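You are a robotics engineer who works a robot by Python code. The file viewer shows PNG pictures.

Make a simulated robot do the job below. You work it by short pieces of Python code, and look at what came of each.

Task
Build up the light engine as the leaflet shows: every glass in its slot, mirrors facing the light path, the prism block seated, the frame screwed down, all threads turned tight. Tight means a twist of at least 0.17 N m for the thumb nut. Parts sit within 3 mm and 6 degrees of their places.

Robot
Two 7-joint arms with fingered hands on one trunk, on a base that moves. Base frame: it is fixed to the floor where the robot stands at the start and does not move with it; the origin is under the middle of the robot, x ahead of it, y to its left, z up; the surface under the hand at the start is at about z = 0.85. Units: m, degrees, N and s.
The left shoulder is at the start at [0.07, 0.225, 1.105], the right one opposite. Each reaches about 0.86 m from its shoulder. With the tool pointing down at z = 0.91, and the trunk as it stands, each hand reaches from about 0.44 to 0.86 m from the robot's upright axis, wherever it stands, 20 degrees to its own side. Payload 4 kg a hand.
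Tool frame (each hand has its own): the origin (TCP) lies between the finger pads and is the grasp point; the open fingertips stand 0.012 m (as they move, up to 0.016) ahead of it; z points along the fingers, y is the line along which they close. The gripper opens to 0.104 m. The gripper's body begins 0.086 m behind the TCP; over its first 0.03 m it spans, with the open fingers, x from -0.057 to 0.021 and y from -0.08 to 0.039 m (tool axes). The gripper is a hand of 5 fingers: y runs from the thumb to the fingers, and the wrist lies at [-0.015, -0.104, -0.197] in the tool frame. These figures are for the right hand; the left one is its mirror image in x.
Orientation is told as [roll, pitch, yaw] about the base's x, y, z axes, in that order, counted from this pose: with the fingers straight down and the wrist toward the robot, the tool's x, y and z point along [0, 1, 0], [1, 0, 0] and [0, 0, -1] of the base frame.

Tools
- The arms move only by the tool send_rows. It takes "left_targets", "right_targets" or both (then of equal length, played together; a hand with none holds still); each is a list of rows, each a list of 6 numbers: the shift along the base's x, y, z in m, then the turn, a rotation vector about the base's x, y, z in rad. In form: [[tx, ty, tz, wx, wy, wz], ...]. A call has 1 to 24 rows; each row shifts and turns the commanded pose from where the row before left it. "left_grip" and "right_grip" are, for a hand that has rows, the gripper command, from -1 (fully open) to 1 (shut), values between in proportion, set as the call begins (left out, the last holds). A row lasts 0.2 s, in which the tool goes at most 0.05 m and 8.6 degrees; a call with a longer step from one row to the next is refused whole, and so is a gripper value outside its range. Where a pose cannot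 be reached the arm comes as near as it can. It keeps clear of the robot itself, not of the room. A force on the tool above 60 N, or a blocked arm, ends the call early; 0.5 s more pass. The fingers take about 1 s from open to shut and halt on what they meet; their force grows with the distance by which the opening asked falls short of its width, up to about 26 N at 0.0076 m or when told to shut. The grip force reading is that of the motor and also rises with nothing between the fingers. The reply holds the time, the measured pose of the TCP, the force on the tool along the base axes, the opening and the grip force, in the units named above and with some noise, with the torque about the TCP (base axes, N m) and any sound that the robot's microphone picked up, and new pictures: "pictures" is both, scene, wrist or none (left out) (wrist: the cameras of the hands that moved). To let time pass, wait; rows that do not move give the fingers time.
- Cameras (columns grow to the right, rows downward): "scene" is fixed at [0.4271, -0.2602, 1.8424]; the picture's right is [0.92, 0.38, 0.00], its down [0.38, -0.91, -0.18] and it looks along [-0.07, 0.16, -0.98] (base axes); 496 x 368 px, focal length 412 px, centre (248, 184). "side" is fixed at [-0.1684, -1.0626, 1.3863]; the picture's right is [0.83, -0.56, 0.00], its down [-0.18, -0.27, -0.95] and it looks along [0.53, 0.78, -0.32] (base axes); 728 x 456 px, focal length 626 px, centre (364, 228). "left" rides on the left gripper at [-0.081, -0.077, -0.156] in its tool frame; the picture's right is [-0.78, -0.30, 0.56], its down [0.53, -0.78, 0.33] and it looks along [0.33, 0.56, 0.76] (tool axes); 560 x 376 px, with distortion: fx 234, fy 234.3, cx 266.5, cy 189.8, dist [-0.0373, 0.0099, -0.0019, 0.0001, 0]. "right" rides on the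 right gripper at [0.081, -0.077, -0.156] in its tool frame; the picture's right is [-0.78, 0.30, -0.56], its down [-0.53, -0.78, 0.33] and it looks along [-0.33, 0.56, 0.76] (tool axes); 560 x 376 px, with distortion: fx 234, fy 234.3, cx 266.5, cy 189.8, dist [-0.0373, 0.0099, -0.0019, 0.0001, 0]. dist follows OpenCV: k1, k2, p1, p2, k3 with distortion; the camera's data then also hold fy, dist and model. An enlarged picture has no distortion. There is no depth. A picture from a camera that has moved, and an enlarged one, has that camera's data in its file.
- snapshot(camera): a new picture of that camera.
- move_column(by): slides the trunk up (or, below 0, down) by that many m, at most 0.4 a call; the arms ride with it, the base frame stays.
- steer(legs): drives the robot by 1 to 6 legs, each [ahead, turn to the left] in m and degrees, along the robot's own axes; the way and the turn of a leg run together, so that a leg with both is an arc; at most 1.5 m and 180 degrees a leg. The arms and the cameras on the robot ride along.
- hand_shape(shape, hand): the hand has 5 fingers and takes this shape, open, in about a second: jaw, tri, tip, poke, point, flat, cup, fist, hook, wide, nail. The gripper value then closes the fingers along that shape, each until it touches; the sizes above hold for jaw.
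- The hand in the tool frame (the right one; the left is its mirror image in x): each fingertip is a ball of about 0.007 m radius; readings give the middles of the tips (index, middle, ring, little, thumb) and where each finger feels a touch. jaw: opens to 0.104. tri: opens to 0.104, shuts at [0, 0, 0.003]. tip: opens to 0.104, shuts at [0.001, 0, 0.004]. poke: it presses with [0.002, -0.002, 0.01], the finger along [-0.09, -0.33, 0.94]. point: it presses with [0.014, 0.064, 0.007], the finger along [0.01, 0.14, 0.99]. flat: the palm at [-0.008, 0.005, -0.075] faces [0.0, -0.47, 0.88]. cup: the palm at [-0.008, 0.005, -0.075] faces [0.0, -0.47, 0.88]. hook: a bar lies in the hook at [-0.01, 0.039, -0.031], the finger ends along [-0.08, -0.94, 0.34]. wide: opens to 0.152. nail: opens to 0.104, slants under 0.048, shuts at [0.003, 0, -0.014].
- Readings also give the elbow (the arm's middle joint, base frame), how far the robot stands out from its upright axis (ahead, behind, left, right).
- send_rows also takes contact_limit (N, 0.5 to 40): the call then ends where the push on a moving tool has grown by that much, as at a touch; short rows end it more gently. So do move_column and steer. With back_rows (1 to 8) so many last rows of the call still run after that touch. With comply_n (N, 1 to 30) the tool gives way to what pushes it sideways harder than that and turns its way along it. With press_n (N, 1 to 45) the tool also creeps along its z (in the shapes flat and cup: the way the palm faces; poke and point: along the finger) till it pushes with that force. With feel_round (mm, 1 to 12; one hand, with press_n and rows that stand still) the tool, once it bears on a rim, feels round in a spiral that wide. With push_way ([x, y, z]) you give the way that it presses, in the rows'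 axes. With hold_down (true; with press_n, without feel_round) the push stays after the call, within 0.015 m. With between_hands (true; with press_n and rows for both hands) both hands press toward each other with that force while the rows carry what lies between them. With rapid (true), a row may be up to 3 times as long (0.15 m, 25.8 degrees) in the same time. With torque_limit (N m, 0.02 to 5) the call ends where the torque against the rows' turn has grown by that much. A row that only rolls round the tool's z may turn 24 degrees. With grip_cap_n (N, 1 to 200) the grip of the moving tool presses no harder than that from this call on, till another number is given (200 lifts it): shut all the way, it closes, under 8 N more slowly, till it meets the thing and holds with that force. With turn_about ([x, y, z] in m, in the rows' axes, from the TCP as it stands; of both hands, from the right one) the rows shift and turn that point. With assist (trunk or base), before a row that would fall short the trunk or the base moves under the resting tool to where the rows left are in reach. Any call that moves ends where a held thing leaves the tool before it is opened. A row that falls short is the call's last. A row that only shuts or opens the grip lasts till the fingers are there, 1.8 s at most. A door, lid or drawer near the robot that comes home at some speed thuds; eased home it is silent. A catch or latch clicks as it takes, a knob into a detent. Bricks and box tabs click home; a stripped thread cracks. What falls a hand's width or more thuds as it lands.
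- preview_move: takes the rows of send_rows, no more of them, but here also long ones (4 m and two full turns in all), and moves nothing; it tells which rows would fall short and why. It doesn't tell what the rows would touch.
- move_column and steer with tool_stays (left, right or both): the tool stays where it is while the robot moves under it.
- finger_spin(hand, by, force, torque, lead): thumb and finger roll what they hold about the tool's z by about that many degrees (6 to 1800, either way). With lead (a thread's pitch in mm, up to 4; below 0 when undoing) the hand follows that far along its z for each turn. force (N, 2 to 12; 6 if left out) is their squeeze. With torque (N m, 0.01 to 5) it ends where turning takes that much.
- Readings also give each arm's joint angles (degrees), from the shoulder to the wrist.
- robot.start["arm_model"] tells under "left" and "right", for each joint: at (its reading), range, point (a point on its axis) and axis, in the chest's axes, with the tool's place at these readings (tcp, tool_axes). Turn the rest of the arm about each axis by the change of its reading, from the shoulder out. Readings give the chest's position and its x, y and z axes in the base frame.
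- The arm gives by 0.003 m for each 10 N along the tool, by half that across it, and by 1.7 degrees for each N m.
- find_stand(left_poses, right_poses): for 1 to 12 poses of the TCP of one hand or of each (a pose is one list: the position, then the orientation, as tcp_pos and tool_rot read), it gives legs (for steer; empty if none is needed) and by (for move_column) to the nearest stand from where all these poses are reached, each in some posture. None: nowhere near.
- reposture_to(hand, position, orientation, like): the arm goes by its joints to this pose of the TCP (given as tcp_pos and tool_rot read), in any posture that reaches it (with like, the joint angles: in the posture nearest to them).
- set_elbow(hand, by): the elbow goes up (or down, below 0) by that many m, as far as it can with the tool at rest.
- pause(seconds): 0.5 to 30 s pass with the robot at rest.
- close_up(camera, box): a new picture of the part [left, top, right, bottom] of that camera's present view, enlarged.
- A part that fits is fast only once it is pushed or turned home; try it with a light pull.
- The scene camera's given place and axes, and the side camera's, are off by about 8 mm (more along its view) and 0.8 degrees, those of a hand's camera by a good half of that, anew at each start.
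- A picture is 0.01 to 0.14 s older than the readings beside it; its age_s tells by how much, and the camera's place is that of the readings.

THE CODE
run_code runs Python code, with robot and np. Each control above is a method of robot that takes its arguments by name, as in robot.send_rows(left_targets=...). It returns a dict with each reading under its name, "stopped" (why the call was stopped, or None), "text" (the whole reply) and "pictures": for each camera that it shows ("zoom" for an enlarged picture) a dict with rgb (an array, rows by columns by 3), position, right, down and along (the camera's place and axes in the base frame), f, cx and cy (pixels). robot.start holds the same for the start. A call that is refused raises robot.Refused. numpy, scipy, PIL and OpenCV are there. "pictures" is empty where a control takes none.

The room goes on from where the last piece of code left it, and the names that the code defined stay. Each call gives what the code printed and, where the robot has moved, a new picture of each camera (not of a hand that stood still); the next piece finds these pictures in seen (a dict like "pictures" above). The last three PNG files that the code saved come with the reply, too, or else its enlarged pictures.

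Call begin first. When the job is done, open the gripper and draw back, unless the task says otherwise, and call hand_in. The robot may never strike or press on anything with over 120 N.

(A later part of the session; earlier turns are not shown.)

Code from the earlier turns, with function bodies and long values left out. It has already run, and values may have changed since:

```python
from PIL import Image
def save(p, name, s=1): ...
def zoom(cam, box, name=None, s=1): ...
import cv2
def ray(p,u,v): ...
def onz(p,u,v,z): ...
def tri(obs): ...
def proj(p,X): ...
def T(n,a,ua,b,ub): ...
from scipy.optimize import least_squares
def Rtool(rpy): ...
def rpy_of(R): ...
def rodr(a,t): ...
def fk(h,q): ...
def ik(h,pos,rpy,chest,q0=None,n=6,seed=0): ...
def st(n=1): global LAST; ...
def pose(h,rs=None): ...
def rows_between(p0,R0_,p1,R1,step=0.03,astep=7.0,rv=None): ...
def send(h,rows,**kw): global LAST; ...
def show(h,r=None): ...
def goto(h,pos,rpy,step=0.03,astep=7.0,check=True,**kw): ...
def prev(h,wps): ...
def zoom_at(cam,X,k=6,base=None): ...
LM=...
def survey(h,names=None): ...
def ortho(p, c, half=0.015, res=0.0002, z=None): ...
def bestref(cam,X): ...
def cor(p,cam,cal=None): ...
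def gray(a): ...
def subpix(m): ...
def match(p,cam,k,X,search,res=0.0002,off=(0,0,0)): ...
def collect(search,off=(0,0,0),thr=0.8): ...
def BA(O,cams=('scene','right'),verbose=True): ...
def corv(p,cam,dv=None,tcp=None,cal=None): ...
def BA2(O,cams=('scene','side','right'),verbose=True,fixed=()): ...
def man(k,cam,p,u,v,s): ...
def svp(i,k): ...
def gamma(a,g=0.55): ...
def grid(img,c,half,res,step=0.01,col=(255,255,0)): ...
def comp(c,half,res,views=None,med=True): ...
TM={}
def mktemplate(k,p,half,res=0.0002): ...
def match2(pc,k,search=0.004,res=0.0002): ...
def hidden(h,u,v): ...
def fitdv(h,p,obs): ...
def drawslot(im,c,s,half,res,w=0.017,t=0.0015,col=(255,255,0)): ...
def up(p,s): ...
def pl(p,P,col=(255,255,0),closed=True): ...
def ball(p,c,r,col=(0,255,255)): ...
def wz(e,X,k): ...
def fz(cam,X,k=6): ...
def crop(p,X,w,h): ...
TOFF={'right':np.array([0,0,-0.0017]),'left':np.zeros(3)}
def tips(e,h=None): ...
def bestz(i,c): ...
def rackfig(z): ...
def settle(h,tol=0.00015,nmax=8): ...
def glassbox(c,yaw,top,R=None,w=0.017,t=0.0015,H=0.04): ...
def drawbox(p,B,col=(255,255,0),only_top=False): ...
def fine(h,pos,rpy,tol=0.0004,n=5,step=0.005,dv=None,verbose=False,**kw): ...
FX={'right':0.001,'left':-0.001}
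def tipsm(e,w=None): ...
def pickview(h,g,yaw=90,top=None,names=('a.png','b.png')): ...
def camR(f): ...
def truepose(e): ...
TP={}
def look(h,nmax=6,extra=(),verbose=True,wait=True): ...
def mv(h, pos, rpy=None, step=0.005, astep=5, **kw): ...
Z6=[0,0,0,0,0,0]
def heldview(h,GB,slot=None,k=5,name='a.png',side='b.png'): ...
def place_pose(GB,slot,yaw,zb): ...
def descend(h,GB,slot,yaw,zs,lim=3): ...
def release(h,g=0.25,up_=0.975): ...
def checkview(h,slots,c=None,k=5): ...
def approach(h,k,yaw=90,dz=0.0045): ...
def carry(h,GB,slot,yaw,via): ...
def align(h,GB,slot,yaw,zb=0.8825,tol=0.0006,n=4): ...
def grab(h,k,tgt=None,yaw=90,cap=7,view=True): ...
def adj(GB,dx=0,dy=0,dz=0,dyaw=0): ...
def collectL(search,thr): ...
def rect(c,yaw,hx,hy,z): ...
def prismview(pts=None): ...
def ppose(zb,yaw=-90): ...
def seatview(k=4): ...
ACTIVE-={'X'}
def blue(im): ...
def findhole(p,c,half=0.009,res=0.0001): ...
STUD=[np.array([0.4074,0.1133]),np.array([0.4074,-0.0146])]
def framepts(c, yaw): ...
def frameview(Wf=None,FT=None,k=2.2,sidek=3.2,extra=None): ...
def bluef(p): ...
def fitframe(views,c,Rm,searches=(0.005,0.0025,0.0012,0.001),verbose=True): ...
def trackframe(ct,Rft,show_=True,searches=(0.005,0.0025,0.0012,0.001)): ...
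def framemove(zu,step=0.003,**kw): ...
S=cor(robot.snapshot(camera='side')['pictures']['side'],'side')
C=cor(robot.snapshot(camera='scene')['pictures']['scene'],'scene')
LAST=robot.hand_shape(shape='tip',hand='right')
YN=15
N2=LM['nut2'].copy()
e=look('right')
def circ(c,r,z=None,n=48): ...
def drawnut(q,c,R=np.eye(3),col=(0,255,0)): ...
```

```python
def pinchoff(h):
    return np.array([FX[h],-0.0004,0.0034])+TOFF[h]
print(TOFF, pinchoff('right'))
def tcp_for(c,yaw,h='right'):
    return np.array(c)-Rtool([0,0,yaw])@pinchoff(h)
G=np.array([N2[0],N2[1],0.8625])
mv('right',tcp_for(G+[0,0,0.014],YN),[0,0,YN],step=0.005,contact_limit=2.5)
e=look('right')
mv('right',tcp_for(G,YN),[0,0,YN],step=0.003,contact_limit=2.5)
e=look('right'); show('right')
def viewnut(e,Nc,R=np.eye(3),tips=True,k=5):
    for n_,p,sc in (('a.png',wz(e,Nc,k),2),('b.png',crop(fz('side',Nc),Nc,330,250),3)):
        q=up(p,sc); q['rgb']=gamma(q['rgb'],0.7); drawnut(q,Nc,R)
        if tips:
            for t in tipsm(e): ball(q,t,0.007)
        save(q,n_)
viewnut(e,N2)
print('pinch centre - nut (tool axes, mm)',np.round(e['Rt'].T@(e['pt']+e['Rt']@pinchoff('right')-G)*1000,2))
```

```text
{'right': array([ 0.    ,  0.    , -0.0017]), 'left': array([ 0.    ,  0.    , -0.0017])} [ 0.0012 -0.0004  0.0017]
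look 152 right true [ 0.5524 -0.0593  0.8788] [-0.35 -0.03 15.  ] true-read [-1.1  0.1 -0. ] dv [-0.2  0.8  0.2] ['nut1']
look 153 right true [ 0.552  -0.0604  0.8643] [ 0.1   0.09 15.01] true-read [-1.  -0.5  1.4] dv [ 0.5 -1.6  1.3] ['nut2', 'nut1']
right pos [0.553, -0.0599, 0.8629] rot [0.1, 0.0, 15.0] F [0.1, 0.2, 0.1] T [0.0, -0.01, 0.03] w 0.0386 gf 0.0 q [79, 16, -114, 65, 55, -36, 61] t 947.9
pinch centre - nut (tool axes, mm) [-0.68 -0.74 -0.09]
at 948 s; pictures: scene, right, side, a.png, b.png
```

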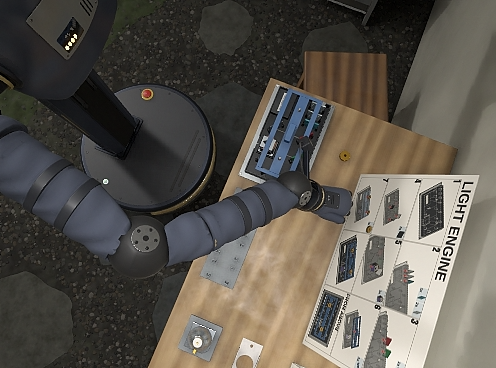

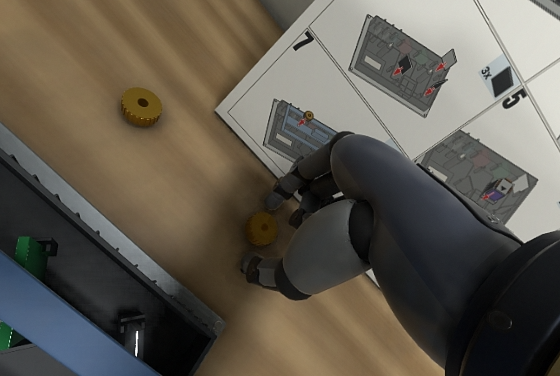

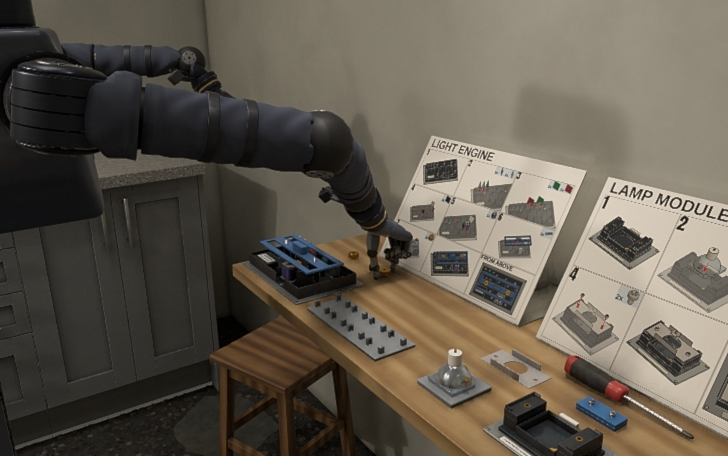

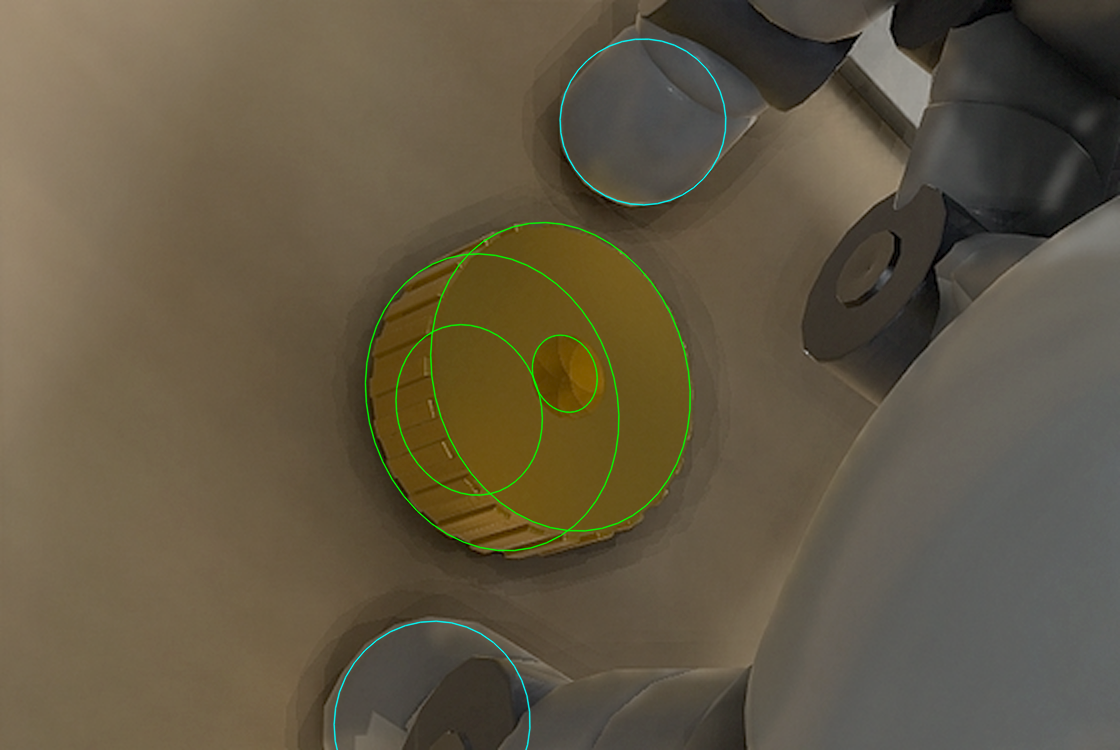

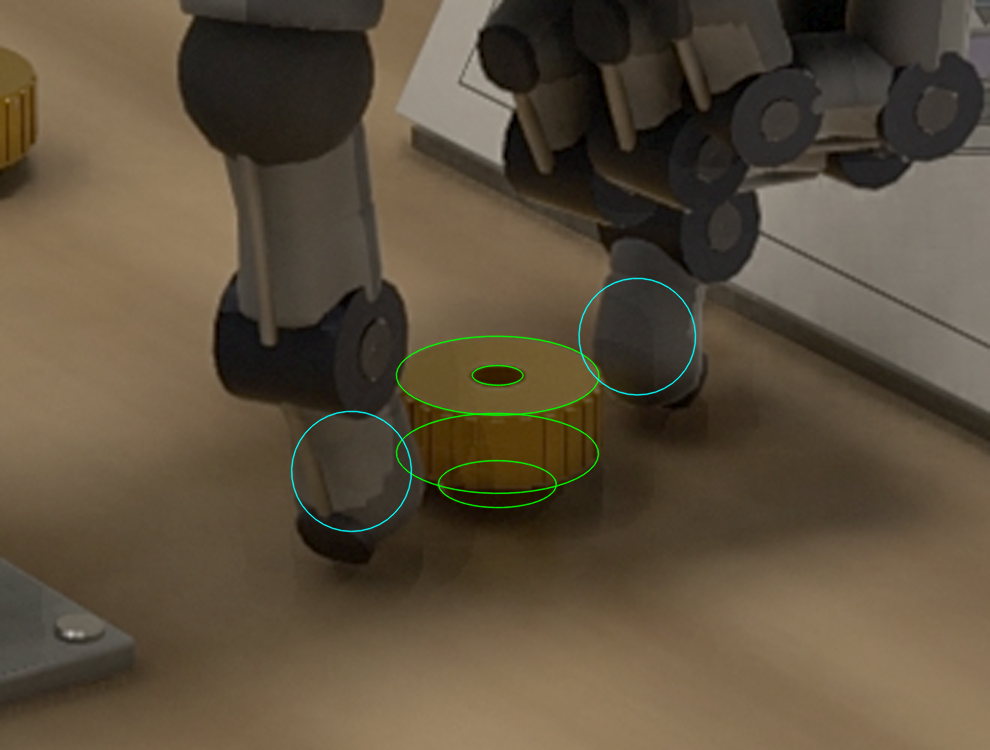

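```python
mv('right',tcp_for(G,YN)+Rtool([0,0,YN])@np.array([0.0003,0,0]),[0,0,YN],step=0.003)
e=look('right')
print('pinch centre - nut (tool axes, mm)',np.round(e['Rt'].T@(e['pt']+e['Rt']@pinchoff('right')-G)*1000,2))
ACTIVE.discard('nut2')
send('right',[Z6]*8,grip=1,grip_cap_n=7); st(); show('right')
print(LAST['text'])
e=look('right')
viewnut(e,N2)
```

```text
look 154 right true [ 0.5518 -0.0593  0.8641] [ 0.1   0.01 15.04] true-read [-0.6 -1.1  0.8] dv [0.1 1.1 0.8] ['nut2', 'nut1']
pinch centre - nut (tool axes, mm) [ 0.34 -0.59  0.07]
right pos [0.5525, -0.0582, 0.8631] rot [0.1, 0.0, 15.0] F [0.5, -0.3, 0.4] T [0.01, -0.04, -0.03] w 0.0191 gf 6.4 q [79, 16, -114, 65, 55, -36, 61] t 952.0
time: 952.0
left_tcp_pos: [0.4009, 0.3594, 1.0776]
left_tool_rot: [0.1, 0.0, -49.6]
left_ft_force: [-0.6, -0.5, -0.5]
left_mean force: [0.12, -0.03, -0.18]
left_wrist_torque: [0.04, -0.02, -0.01]
left_grip_width: 0.0392
left_finger_force: 0.1
left_shape: tip
left_fingertips: [[-0.0001, 0.0272, 0.0033], [0.0092, -0.0042, -0.0482], [0.0245, -0.0069, -0.0546], [0.0374, -0.008, -0.0626], [0.0002, -0.0282, 0.0037]]
left_joint angles: [97.4, 76.7, -99.2, 97.9, 111.8, -55.9, -35.2]
left_elbow: [0.0483, 0.5415, 1.2861]
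right_tcp_pos: [0.5525, -0.0582, 0.8631]
right_tool_rot: [0.1, 0.0, 15.0]
right_ft_force: [0.5, -0.3, 0.4]
right_mean force: [0.17, 0.34, -0.12]
right_wrist_torque: [0.01, -0.04, -0.03]
right_grip_width: 0.0191
right_finger_force: 6.4
right_shape: tip
right_fingertips: [[0.0005, 0.0156, 0.0044], [-0.0079, -0.003, -0.0598], [-0.0248, -0.0054, -0.0659], [-0.0365, -0.0054, -0.0693], [0.0004, -0.0199, 0.0035]]
right_touch: [[0.0017, 0.0106, 0.0037], -, -, -, [-0.0001, -0.0133, 0.0031]]
right_joint angles: [79.0, 16.2, -113.5, 65.0, 54.6, -35.8, 61.0]
right_elbow: [0.2677, -0.3009, 1.2072]
trunk travel left (down, up): [-0.771, 0.169]
robot x, y, heading: [-0.1164, -0.003, -0.1]
stands out: [0.716, 0.27, 0.605, 0.379]
chest position: [-0.1174, 0.0005, 1.2767]
chest axes: [[1.0, 0.0, -0.0002], [0.0, 1.0, -0.0001], [0.0002, 0.0001, 1.0]]
look 155 right true [ 0.5519 -0.0593  0.8639] [ 0.1   0.01 15.04] true-read [-0.6 -1.1  0.8] dv [0.2 1.1 0.6] ['nut1']
at 953 s; pictures: scene, right, side, a.png, b.png
```

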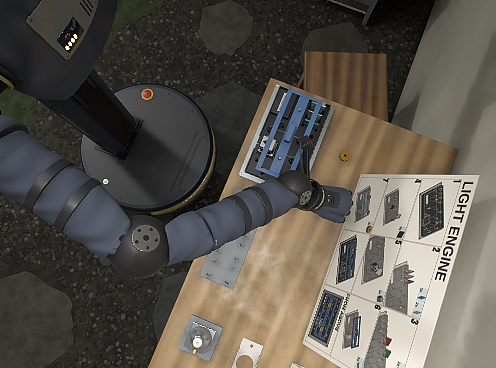

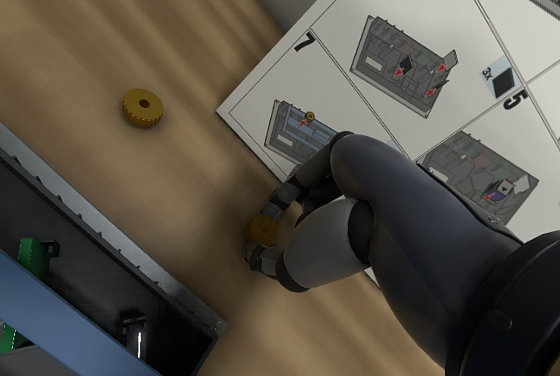

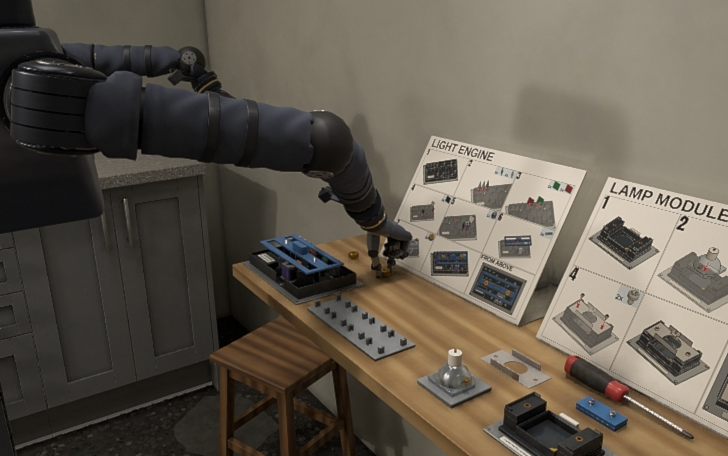

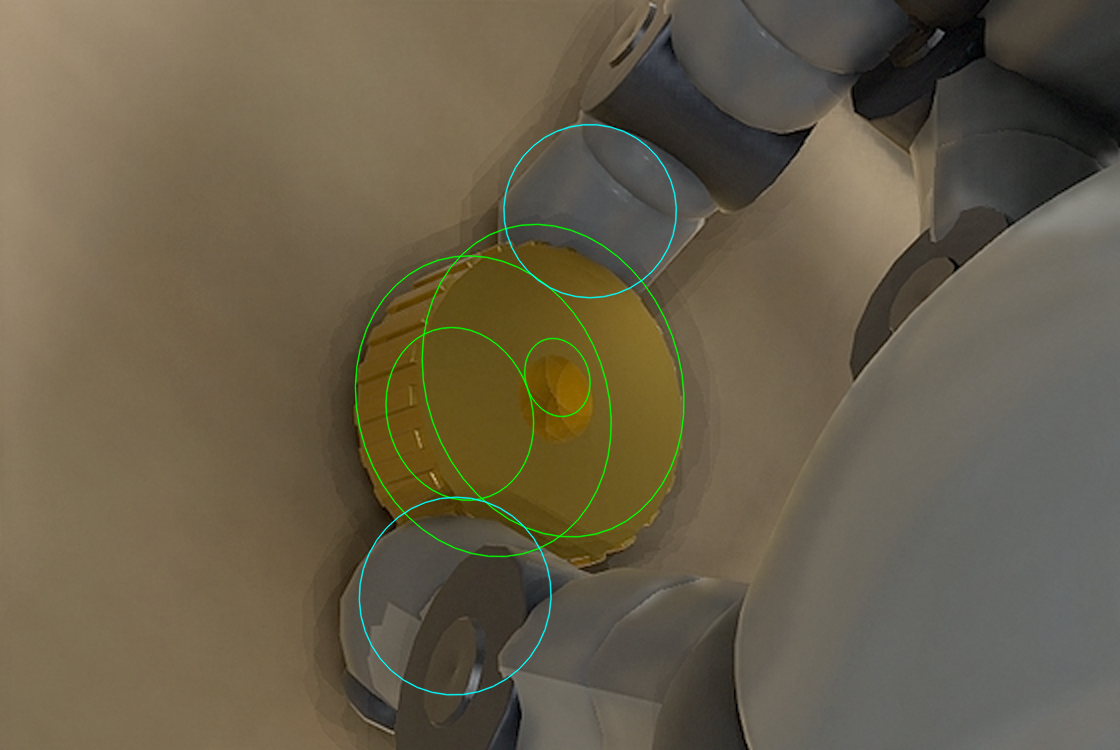

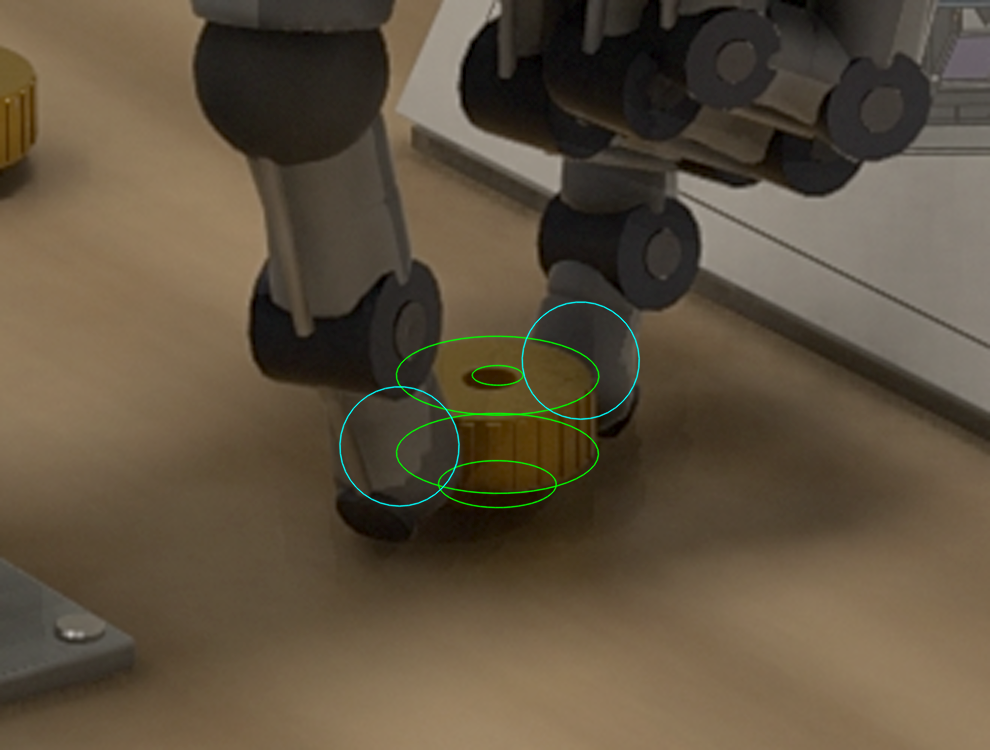

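```python
p,R=TP['right']
nt=e['Rt'].T@(N2+Rtool([0,0,YN])@np.array([0,-0.0015,0])-e['pt']); print('nut top in tool',nt)
mv('right',p+[0,0,0.02],step=0.004); 
mv('right',[p[0]-0.01,p[1],0.96],step=0.01); show('right')
YS=60
def nutmove(c,yaw,Rn=np.eye(3),**kw):
    Rt=Rtool([0,0,yaw]); return mv('right',np.array(c)-Rt@nt,[0,0,yaw],**kw)
S2=np.array([STUD[1][0],STUD[1][1],0.9123]); S1=np.array([STUD[0][0],STUD[0][1],0.9123])
nutmove(S2+[0,0,0.014+0.035],YS,step=0.015)
e=look('right'); show('right')
Nc=e['pt']+e['Rt']@nt
viewnut(e,Nc,tips=False)
q=up(wz(e,S2+[0,0,0.01],2.5),2); q['rgb']=gamma(q['rgb'],0.7); pl(q,circ(S2,0.002)); pl(q,circ(S1,0.002)); save(q,'c.png')
```

```text
nut top in tool [ 0.0008 -0.0014 -0.0017]
right pos [0.5422, -0.0599, 0.9594] rot [0.1, 0.0, 15.0] F [0.2, -0.1, -0.5] T [0.02, 0.06, 0.0] w 0.019 gf 6.9 q [89, 22, -110, 78, 60, -45, 60] t 956.1
look 156 right true [ 0.4099 -0.0136  0.9587] [ 0.01 -0.19 59.83] true-read [-0.2 -0.  -0.2] dv [0. 0. 0.] []
right pos [0.4101, -0.0136, 0.9589] rot [0.0, -0.2, 59.8] F [-0.9, -0.6, -0.5] T [0.02, 0.01, 0.0] w 0.0179 gf 6.7 q [93, 29, -116, 98, 78, -29, 18] t 959.1
at 959 s; pictures: scene, right, side, a.png, b.png, c.png
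```

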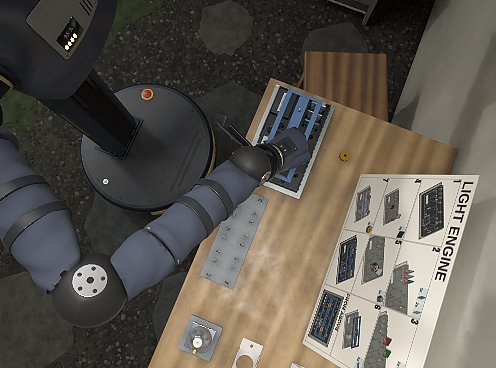

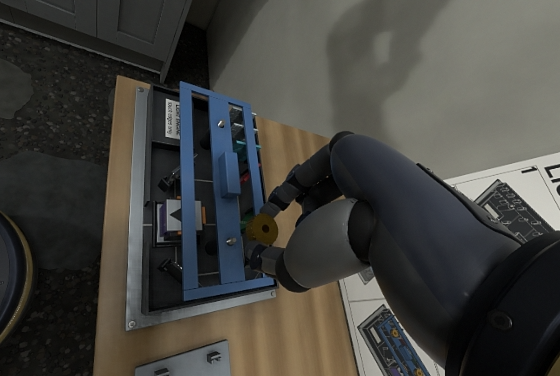

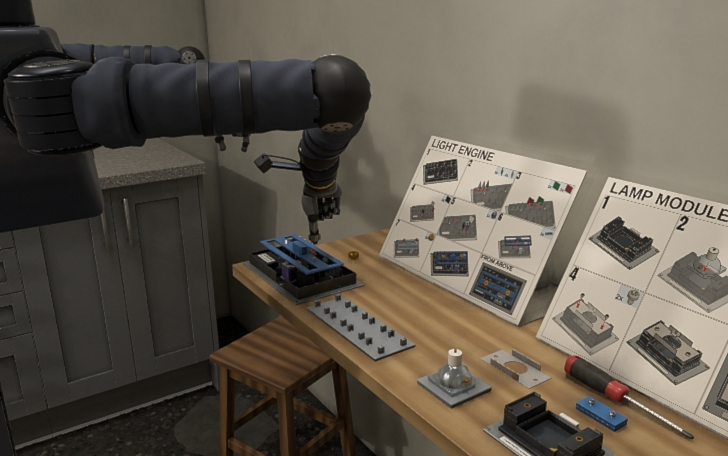

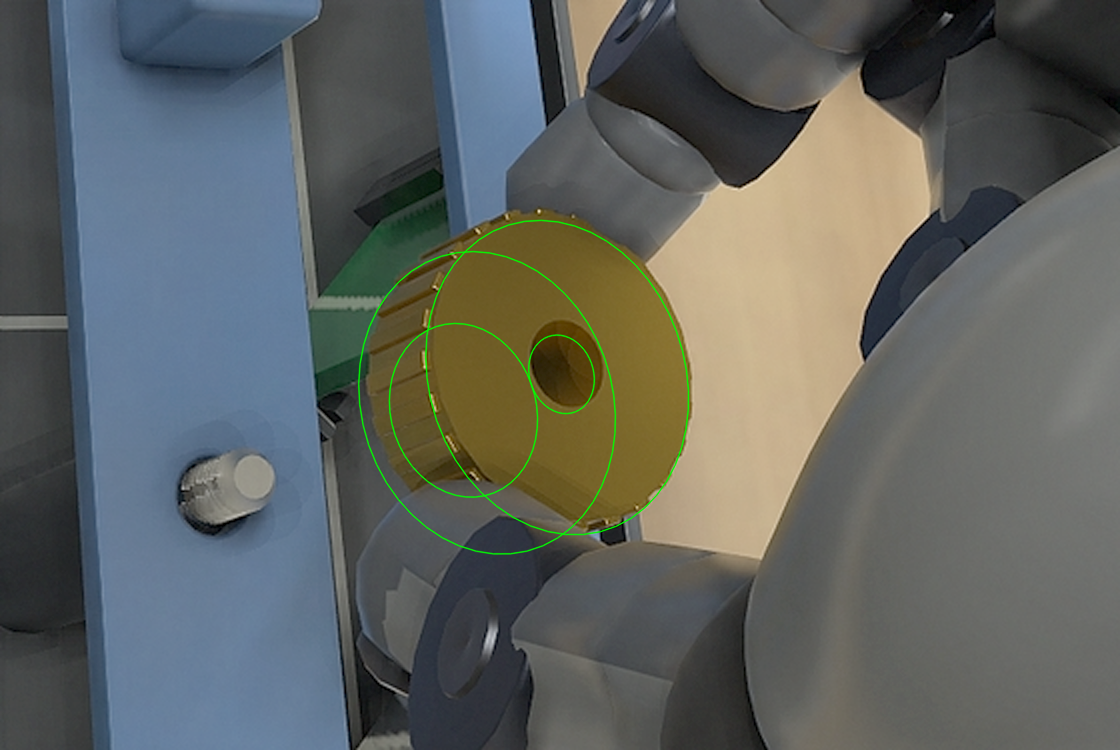

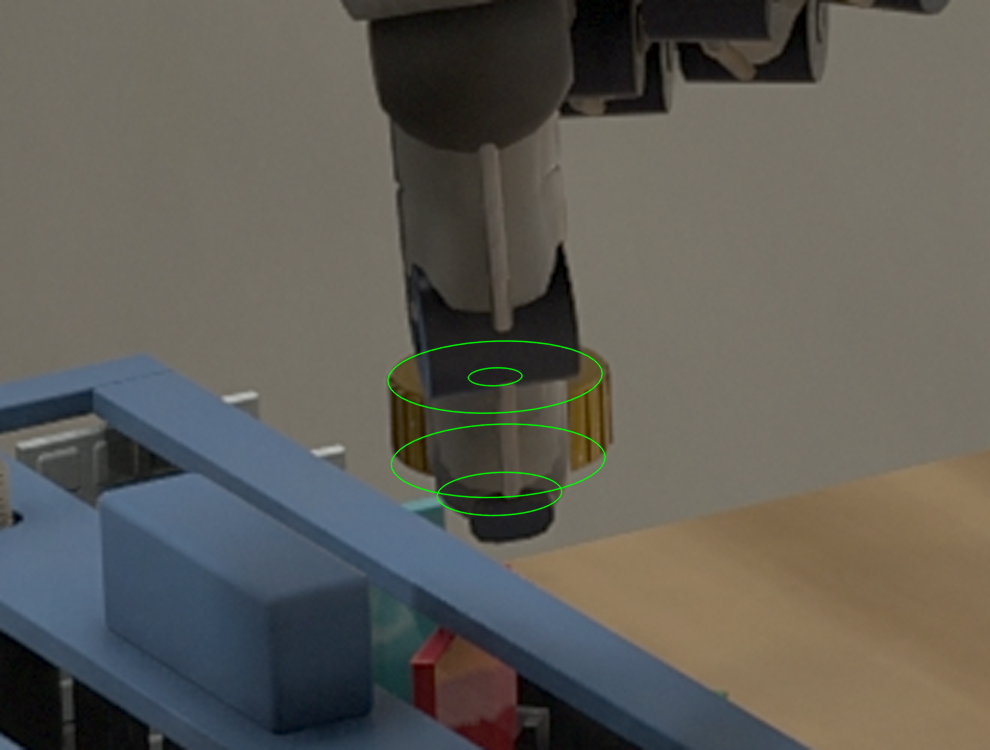

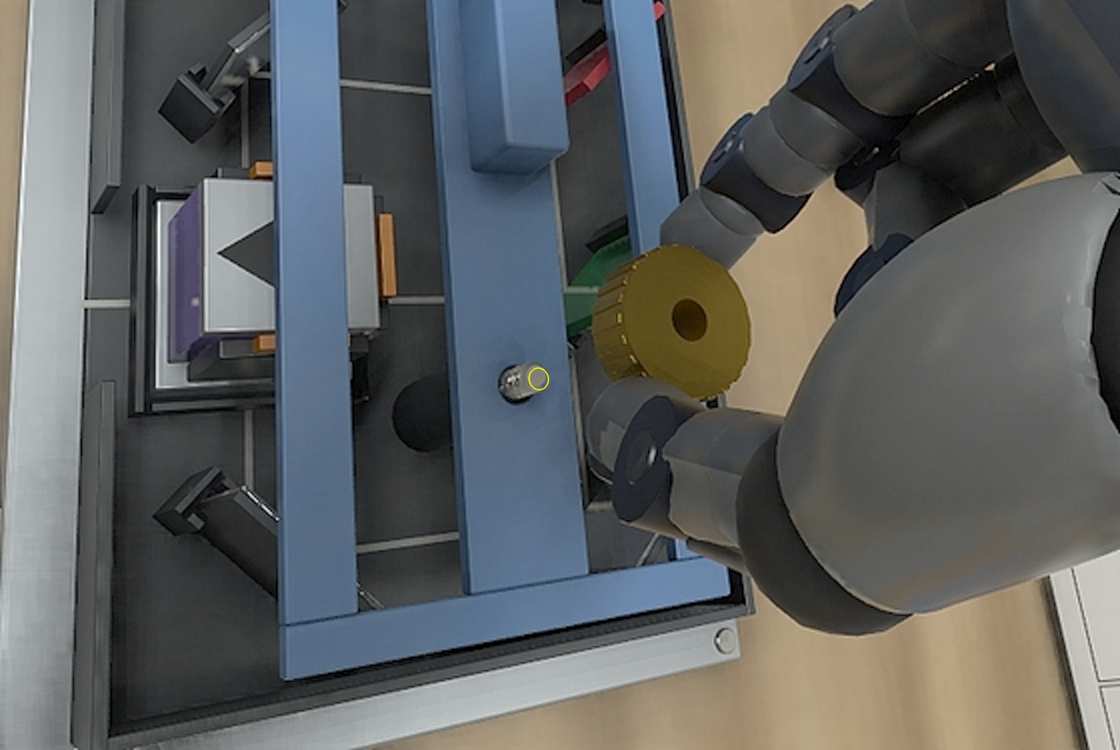

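```python
pz=wz(e,S2+[0,0,0.01],2.5); q=up(pz,2)
new={'w1':(357,611,0.9044),'w2':(468,593,0.9044),'pTL':(204,180,0.8994),'atip':(218,253,0.8994),'pTR':(204,332,0.8994)}
for k,(u,v,z) in new.items():
    X=onz(q,u,v,z); print(k,X)
def vplane(p,c,hw=0.02,z0=-0.012,z1=0.03,res=0.00005):
    d=np.array(c)-p['position']; d[2]=0; d/=np.linalg.norm(d); a=np.array([d[1],-d[0],0])
    ss=np.arange(-hw,hw+1e-9,res); zs=np.arange(z1,z0-1e-9,-res)
    P=np.array(c)+ss[None,:,None]*a+zs[:,None,None]*np.array([0,0,1.0])
    uv=proj(p,P.reshape(-1,3)).reshape(len(zs),len(ss),2).astype(np.float32)
    return cv2.remap(p['rgb'],uv[...,0],uv[...,1],cv2.INTER_CUBIC),ss,zs,a
def vshow(p,c,name,hw=0.02,z0=-0.012,z1=0.03,res=0.00005,g=0.6):
    im,ss,zs,a=vplane(p,c,hw,z0,z1,res); im=np.ascontiguousarray(gamma(im,g))
    for s in (-0.012,0,0.012):
        x=int(round((s+hw)/res)); 
        for y in range(0,im.shape[0],12): cv2.line(im,(x,y),(x,y+3),(0,255,0),1)
    for z in np.arange(np.ceil(z0/0.002)*0.002,z1,0.002):
        y=int(round((z1-z)/res)); cv2.line(im,(0,y),(25,y),(255,255,0),1); cv2.line(im,(im.shape[1]-25,y),(im.shape[1],y),(255,255,0),1)
        cv2.putText(im,'%d'%round(z*1000),(28,y+4),0,0.4,(255,255,0),1)
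    Image.fromarray(im).save(name); return a
from PIL import Image
ps=fz('side',S2+[0,0,0.02])
a=vshow(ps,S2,'b.png',z1=0.056,res=0.00007); print(a)
print('nut top by model',Nc, 'rel stud',(Nc-S2)*1000,'along a',(Nc-S2)@a*1000)
```

```text
w1 [ 0.3744 -0.0497  0.9044]
w2 [ 0.3941 -0.0499  0.9044]
pTL [0.3517 0.0253 0.8994]
atip [0.354  0.012  0.8994]
pTR [ 0.3517 -0.0018  0.8994]
[ 0.876  -0.4823  0.    ]
nut top by model [ 0.4085 -0.0144  0.9604] rel stud [ 1.0682  0.1811 48.15  ] along a 0.8483419023059379
at 959 s; pictures: b.png
```

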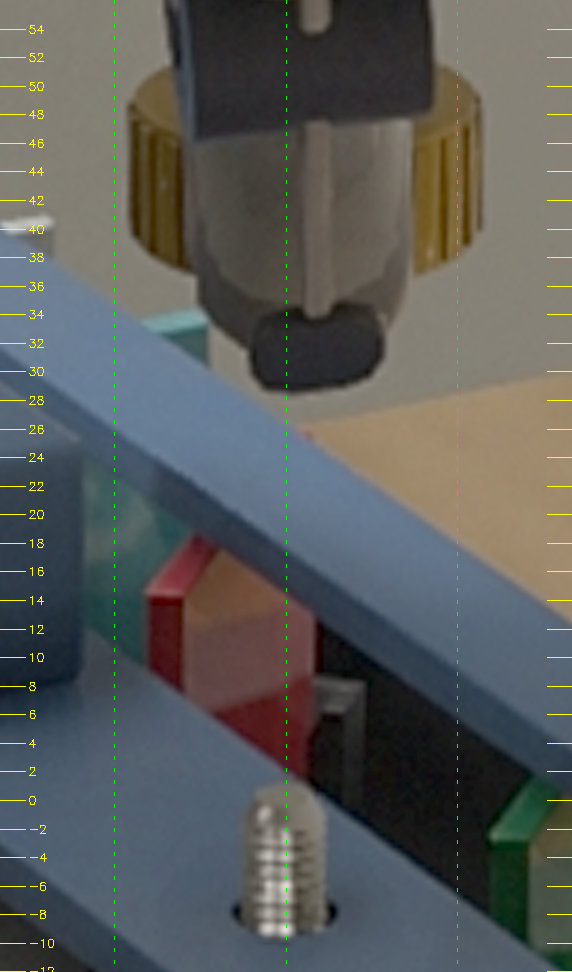

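```python
for k,(u,v,z) in new.items():
    LM[k]=onz(q,u,v,z)
    mktemplate(k,wz(e,LM[k],4),0.004)
ACTIVE|= {'w1','w2','pTL','atip','pTR'}; ACTIVE.discard('arrow')
def fitcircle(p,c,r,search=0.0015,sign=0,res=0.00005,arc=None,name=None):
    half=r+search+0.002
    im=ortho(p,c,half,res).astype(np.float32); g=cv2.GaussianBlur(im,(0,0),1.5)
    from scipy.ndimage import map_coordinates as mc
    ang=np.linspace(0,2*np.pi,72,endpoint=False)
    cc=np.zeros(2); rr=r
    for it,sr in enumerate((search,search/2,0.0003)):
        pts=[]
        for t in ang:
            d=np.array([np.cos(t),np.sin(t)]); s=np.arange(-sr,sr+1e-9,res)
            P=cc+(rr+s)[:,None]*d
            v=np.stack([mc(g[...,i],[(half-P[:,0])/res,(half-P[:,1])/res],order=1) for i in range(3)],1)
            gr=np.gradient(v,axis=0); sc=np.linalg.norm(gr,axis=1) if sign==0 else sign*gr.sum(1)
            j=np.argmax(sc)
            if 0<j<len(s)-1: pts.append(P[j])
        pts=np.array(pts)
        f=lambda x:np.r_[(np.linalg.norm(pts-x[:2],axis=1)-x[2])/0.00008,(x[2]-r)/0.0001]
        x=least_squares(f,[cc[0],cc[1],rr],loss='cauchy',x_scale=1e-4).x; cc=x[:2]; rr=x[2]
    if name:
        o=np.ascontiguousarray(gamma(im.astype(np.uint8),0.7)); o=cv2.resize(o,None,fx=2,fy=2)
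        cv2.circle(o,(int((half-cc[1])/res*2),int((half-cc[0])/res*2)),int(rr/res*2),(0,255,0),1); Image.fromarray(o).save(name)
    return np.array([c[0]+cc[0],c[1]+cc[1],c[2]]),rr,np.mean(np.abs(f(x)[:-1])<2)
Nz=np.array([Nc[0],Nc[1],0.9123+0.0488])
H,r_,g_=fitcircle(wz(e,Nz,6),Nz,0.0033,sign=1,name='a.png'); print('hole',H,r_,g_)
Sx,r_,g_=fitcircle(wz(e,S2,6),S2,0.0019,0.0008,sign=-1,name='c.png'); print('stud',Sx,r_,g_)
print('hole-stud',(H-Sx)*1000,'along a',(H-Sx)@a*1000, 'nt',e['Rt'].T@(H-e['pt']))
```

```text
hole [ 0.4087 -0.0138  0.9611] 0.00333082280643886 1.0
stud [ 0.407  -0.0141  0.9123] 0.0019665778593955865 1.0
hole-stud [ 1.7186  0.31   48.8   ] along a 1.3559459635840838 nt [ 0.001  -0.0007 -0.0024]
at 959 s; pictures: a.png, c.png
```

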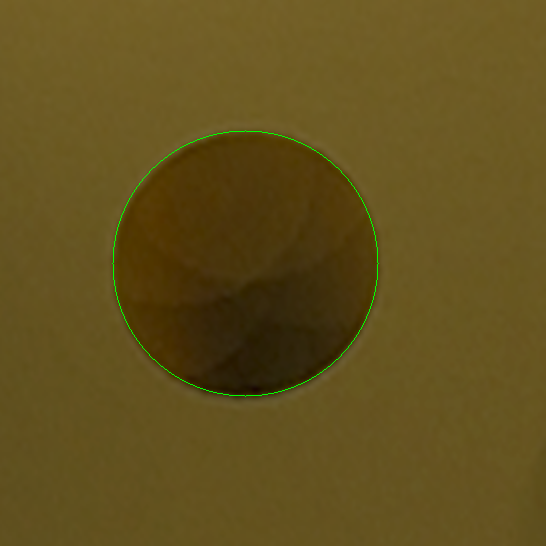

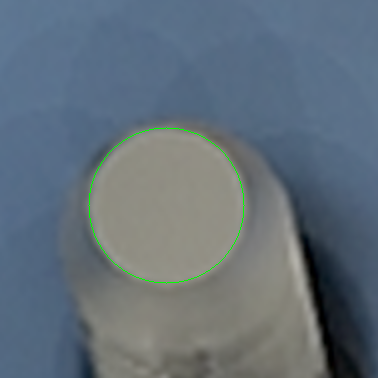

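```python
nt=e['Rt'].T@(H-e['pt']); SX2=Sx.copy()
def tracknut(SX,Sside,zsh=0.0,show_=True):
    global nt
    e=look('right'); Nz=e['pt']+e['Rt']@nt
    H,r_,g_=fitcircle(wz(e,Nz,6),Nz,0.0033,sign=1); nt=e['Rt'].T@(H-e['pt'])
    print('  hole-stud mm',np.round((H-SX)*1000,2),'r',round(r_*1000,2),'q',round(g_,2),'nt',np.round(nt*1000,2))
    if show_:
        ps=fz('side',Sside+[0,0,0.01]); a=vshow(ps,Sside,'b.png',z1=0.026,res=0.00005); print('  along a',round((H-SX)@a*1000,2))
        q=up(wz(e,H-[0,0,0.008],5),2); q['rgb']=gamma(q['rgb'],0.7); pl(q,circ(H,0.0033),(0,255,0)); pl(q,circ(H,0.012),(0,255,0)); pl(q,circ(H-[0,0,0.009],0.0123),(0,255,0)); pl(q,circ(SX,0.002)); save(q,'a.png')
    return e,H
nutmove(SX2+[0,0,0.014+0.012],YS,step=0.005,contact_limit=2.5)
e,H=tracknut(SX2,S2,show_=False)
nutmove(SX2+[0,0,0.014+0.003],YS,step=0.003,contact_limit=2)
e,H=tracknut(SX2,S2); show('right')
prev('right',[list(e['p'])+[0,0,y] for y in (30,0,-30,-60,-90,-120)])
```

```text
look 157 right true [ 0.408  -0.014   0.9368] [ 0.02 -0.15 60.26] true-read [-0.8  0.7  0.9] dv [-0.5  0.3 -0.9] ['w1', 'pTR', 'atip', 'w2', 'pTL']
  hole-stud mm [-0.29 -0.13 26.81] r 3.32 q 1.0 nt [ 1.03 -0.8  -2.36]
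look 158 right true [ 0.4086 -0.0141  0.9262] [-0.3   0.12 59.81] true-read [-0.1  1.7  0.2] dv [ 0.4  1.5 -0.5] ['w1', 'pTR', 'atip', 'pTL']
  hole-stud mm [ 0.07 -0.57 16.27] r 3.33 q 1.0 nt [ 1.07 -1.22 -2.36]
  along a 0.34
right pos [0.4087, -0.0158, 0.926] rot [-0.2, 0.1, 59.8] F [-0.2, -0.3, -0.1] T [0.01, -0.01, 0.0] w 0.0178 gf 7.8 q [89, 28, -117, 96, 73, -27, 19] t 962.7
right hand would fall short: row 6 (row 6: joint 6, 7 at its end (1 is at the shoulder); short by 0.001 m and 6.0 degrees; another posture of the arm reaches the last pose; with assist the robot looks for a place from which the rows are in reach)
right fingertips at the last pose, as now bent (base frame): [[0.402, -0.029, 0.922], [0.403, -0.008, 0.985], [0.389, 0.002, 0.992], [0.379, 0.009, 0.996], [0.418, 0.002, 0.923]]
at 963 s; pictures: scene, right, side, b.png, a.png
```

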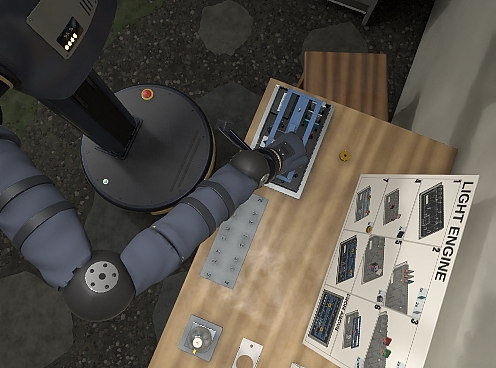

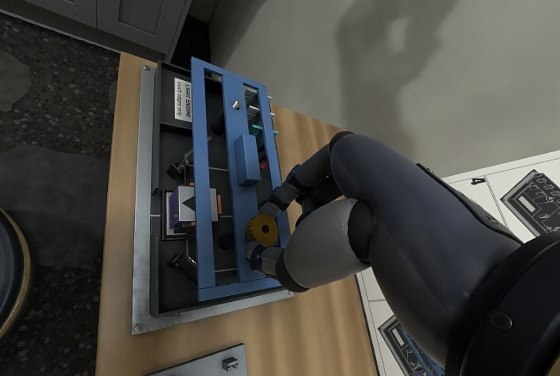

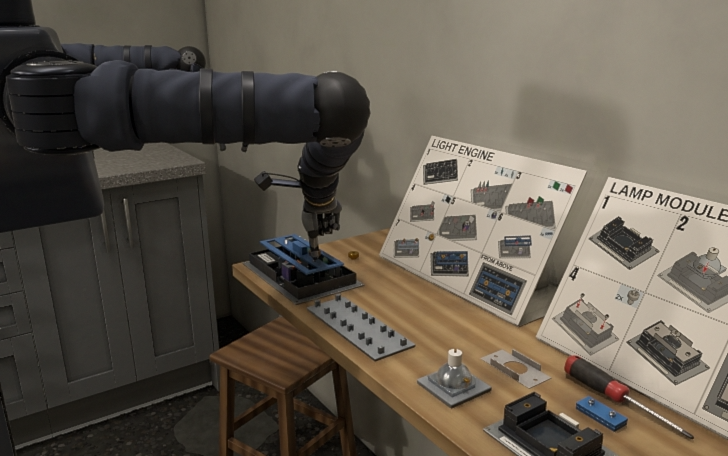

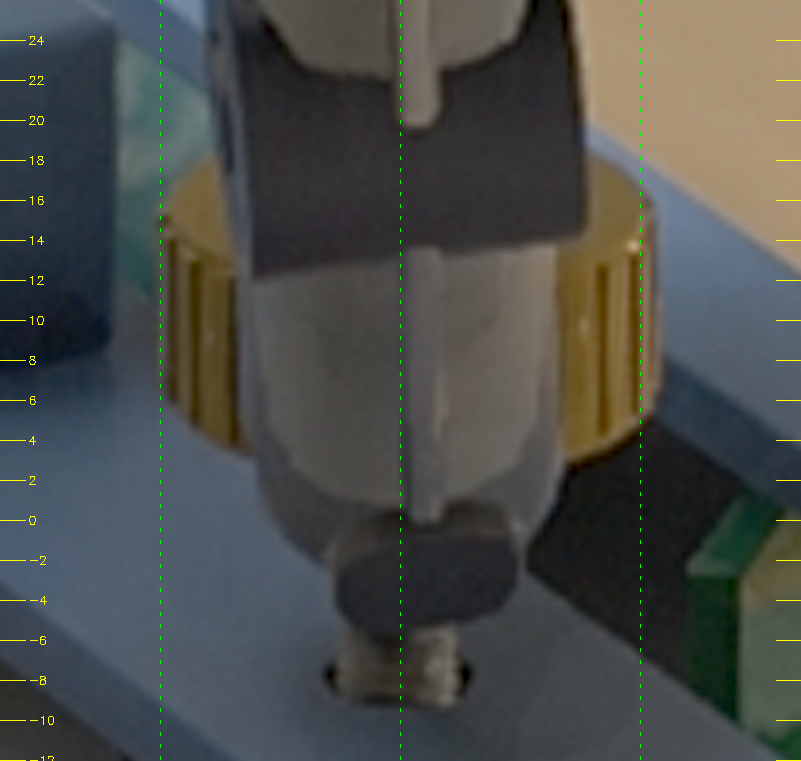

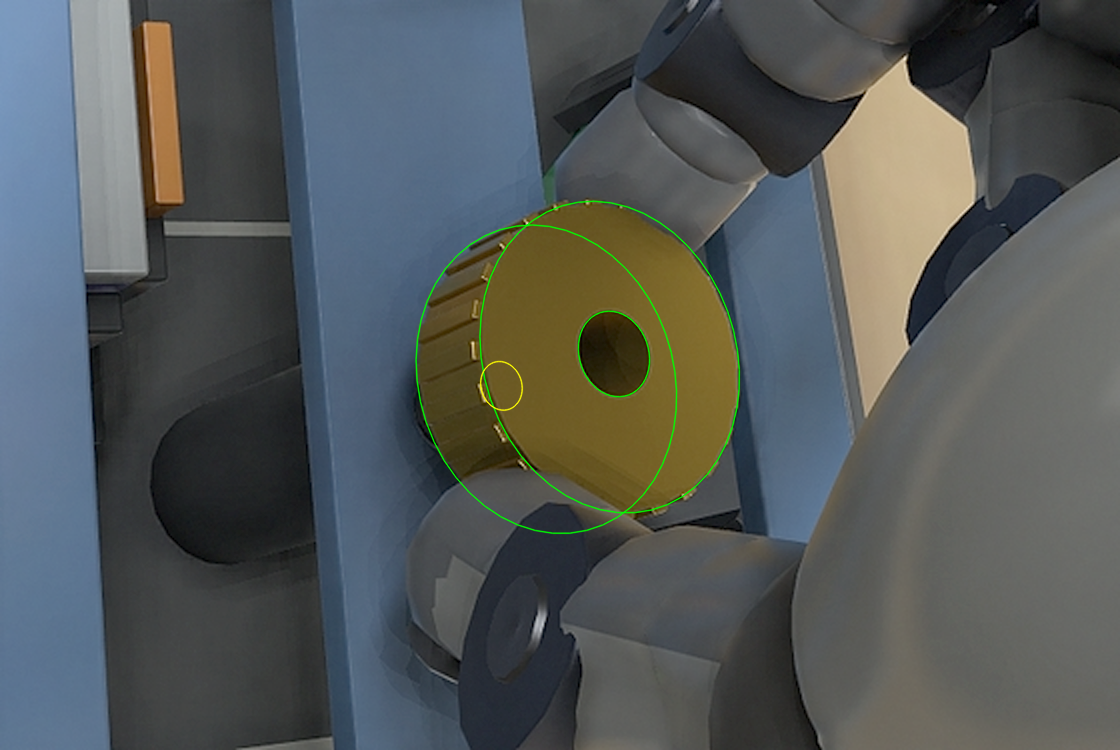

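```python
s=nutmove(SX2+[-0.0002,0,0.014-0.004],YS,step=0.001,contact_limit=2); show('right')
e,H=tracknut(SX2,S2); show('right'); print(LAST['right_mean force'], LAST.get('sound'))
```

```text
right pos [0.4082, -0.0133, 0.9209] rot [0.2, 0.1, 60.1] F [0.3, -0.6, -1.7] T [-0.04, 0.0, 0.0] w 0.0177 gf 6.9 q [89, 27, -117, 95, 74, -26, 18] t 964.6
look 159 right true [ 0.4087 -0.0132  0.9203] [ 0.18  0.23 60.08] true-read [ 0.4  0.2 -0.5] dv [-0.5  1.6 -0.1] ['w1', 'pTR', 'atip', 'pTL']
  hole-stud mm [-0.24 -0.13 10.38] r 3.34 q 1.0 nt [ 1.24 -1.9  -2.36]
  along a -0.15
right pos [0.4083, -0.0134, 0.9208] rot [0.2, 0.1, 60.1] F [0.3, -0.8, -0.1] T [-0.01, -0.04, 0.04] w 0.0179 gf 7.3 q [89, 27, -117, 95, 74, -26, 18] t 965.1
[0.47, -1.32, 0.09] None
at 965 s; pictures: scene, right, side, b.png, a.png
```

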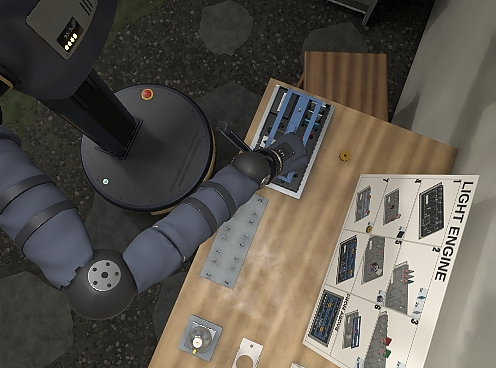

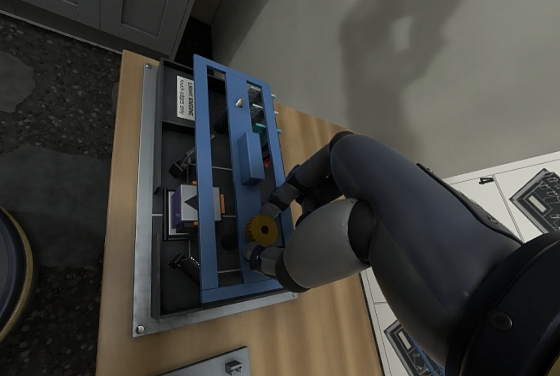

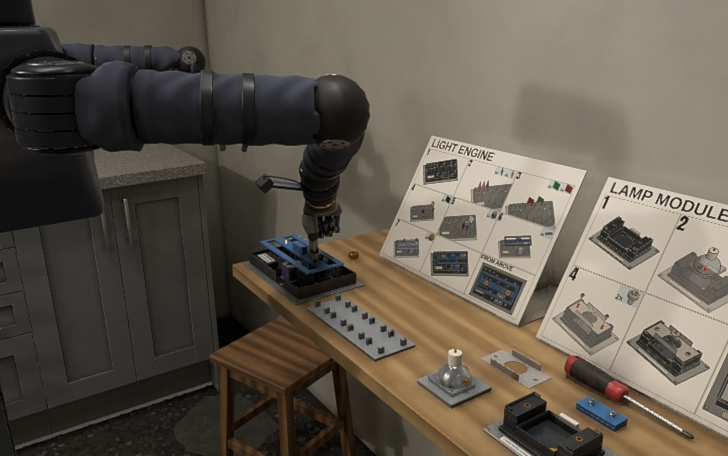

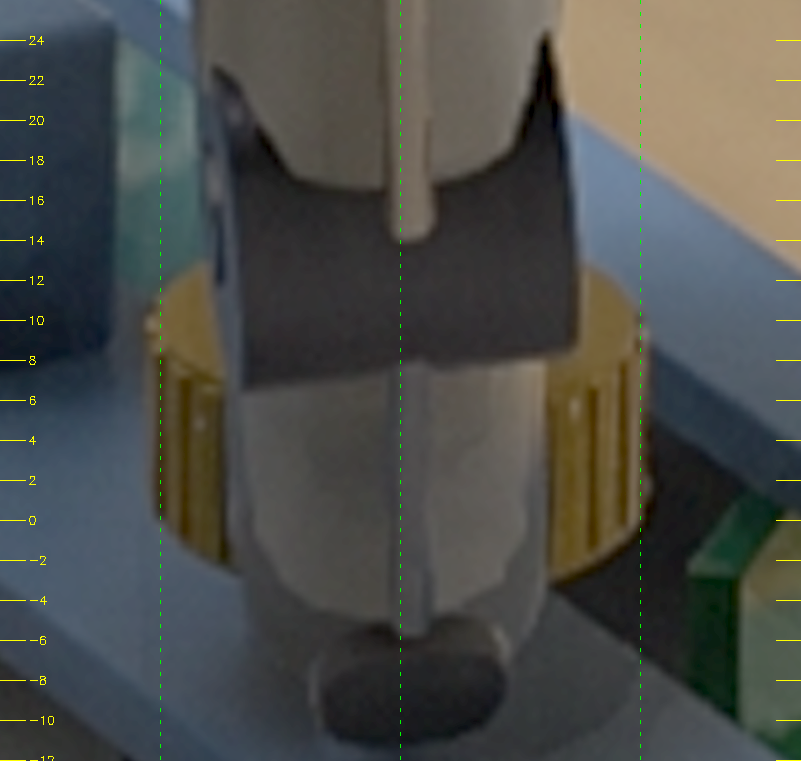

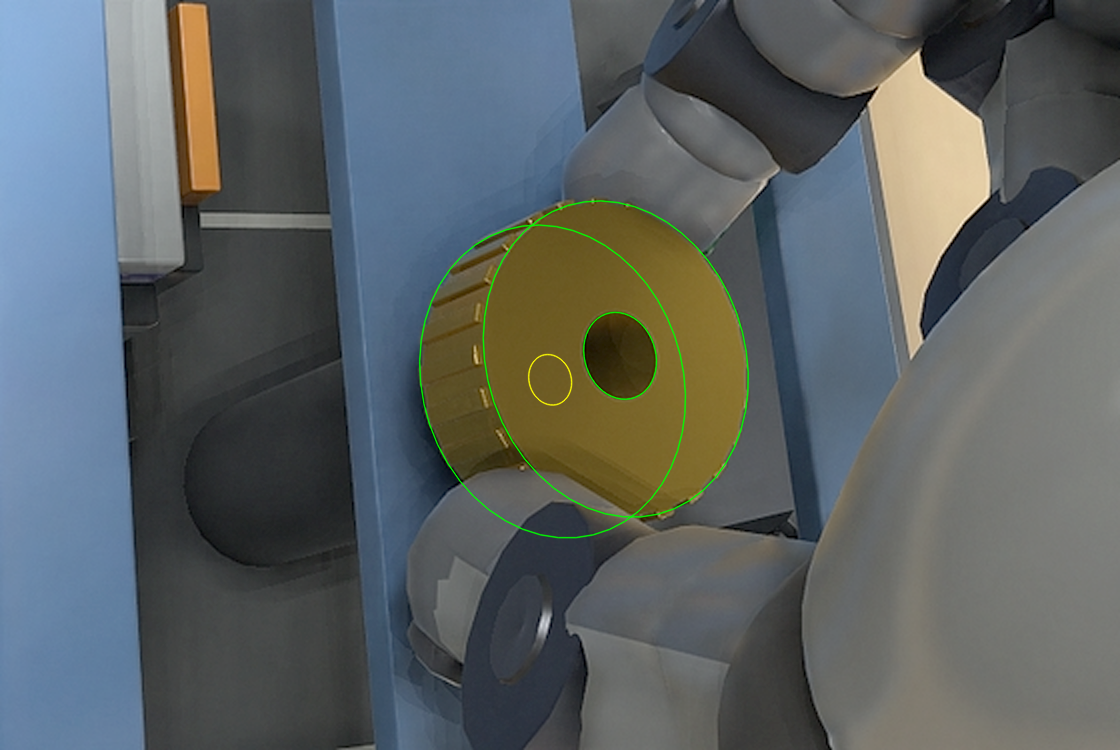

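```python
p,R=TP['right']
s=mv('right',p+[0.0002,-0.0004,-0.003],step=0.0005,contact_limit=2); show('right')
e,H=tracknut(SX2,S2); show('right'); print(LAST['right_mean force']); print(LAST['right_touch'], LAST['right_fingertips'])
```

```text
STOPPED stopped in row 4 (right hand): the force on the tool changed by as much as was asked; the commanded pose now lies on the row's line, as far along as the tool got
right pos [0.4083, -0.0135, 0.9206] rot [0.2, 0.1, 60.1] F [1.0, 0.4, 1.3] T [0.01, -0.03, 0.04] w 0.018 gf 7.2 q [89, 27, -117, 95, 74, -26, 18] t 966.4
look 160 right true [ 0.4087 -0.0134  0.9201] [ 0.18  0.22 60.07] true-read [ 0.4  0.1 -0.5] dv [-0.5  1.6 -0.1] ['w1', 'pTR', 'atip', 'pTL']
  hole-stud mm [-0.07 -0.09 10.16] r 3.35 q 1.0 nt [ 1.2  -1.63 -2.36]
  along a -0.01
right pos [0.4083, -0.0135, 0.9206] rot [0.2, 0.1, 60.1] F [0.4, -0.4, 0.1] T [0.06, -0.02, 0.04] w 0.018 gf 6.8 q [89, 27, -117, 95, 74, -26, 18] t 966.9
[0.25, -0.29, 1.01]
[[0.001, 0.0113, 0.0042], None, None, None, [0.0016, -0.0133, 0.0029]] [[0.0015, 0.0152, 0.0042], [-0.0079, -0.003, -0.0598], [-0.0248, -0.0054, -0.0659], [-0.0365, -0.0054, -0.0693], [0.0012, -0.0183, 0.0034]]
at 967 s; pictures: scene, side, b.png, a.png
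```

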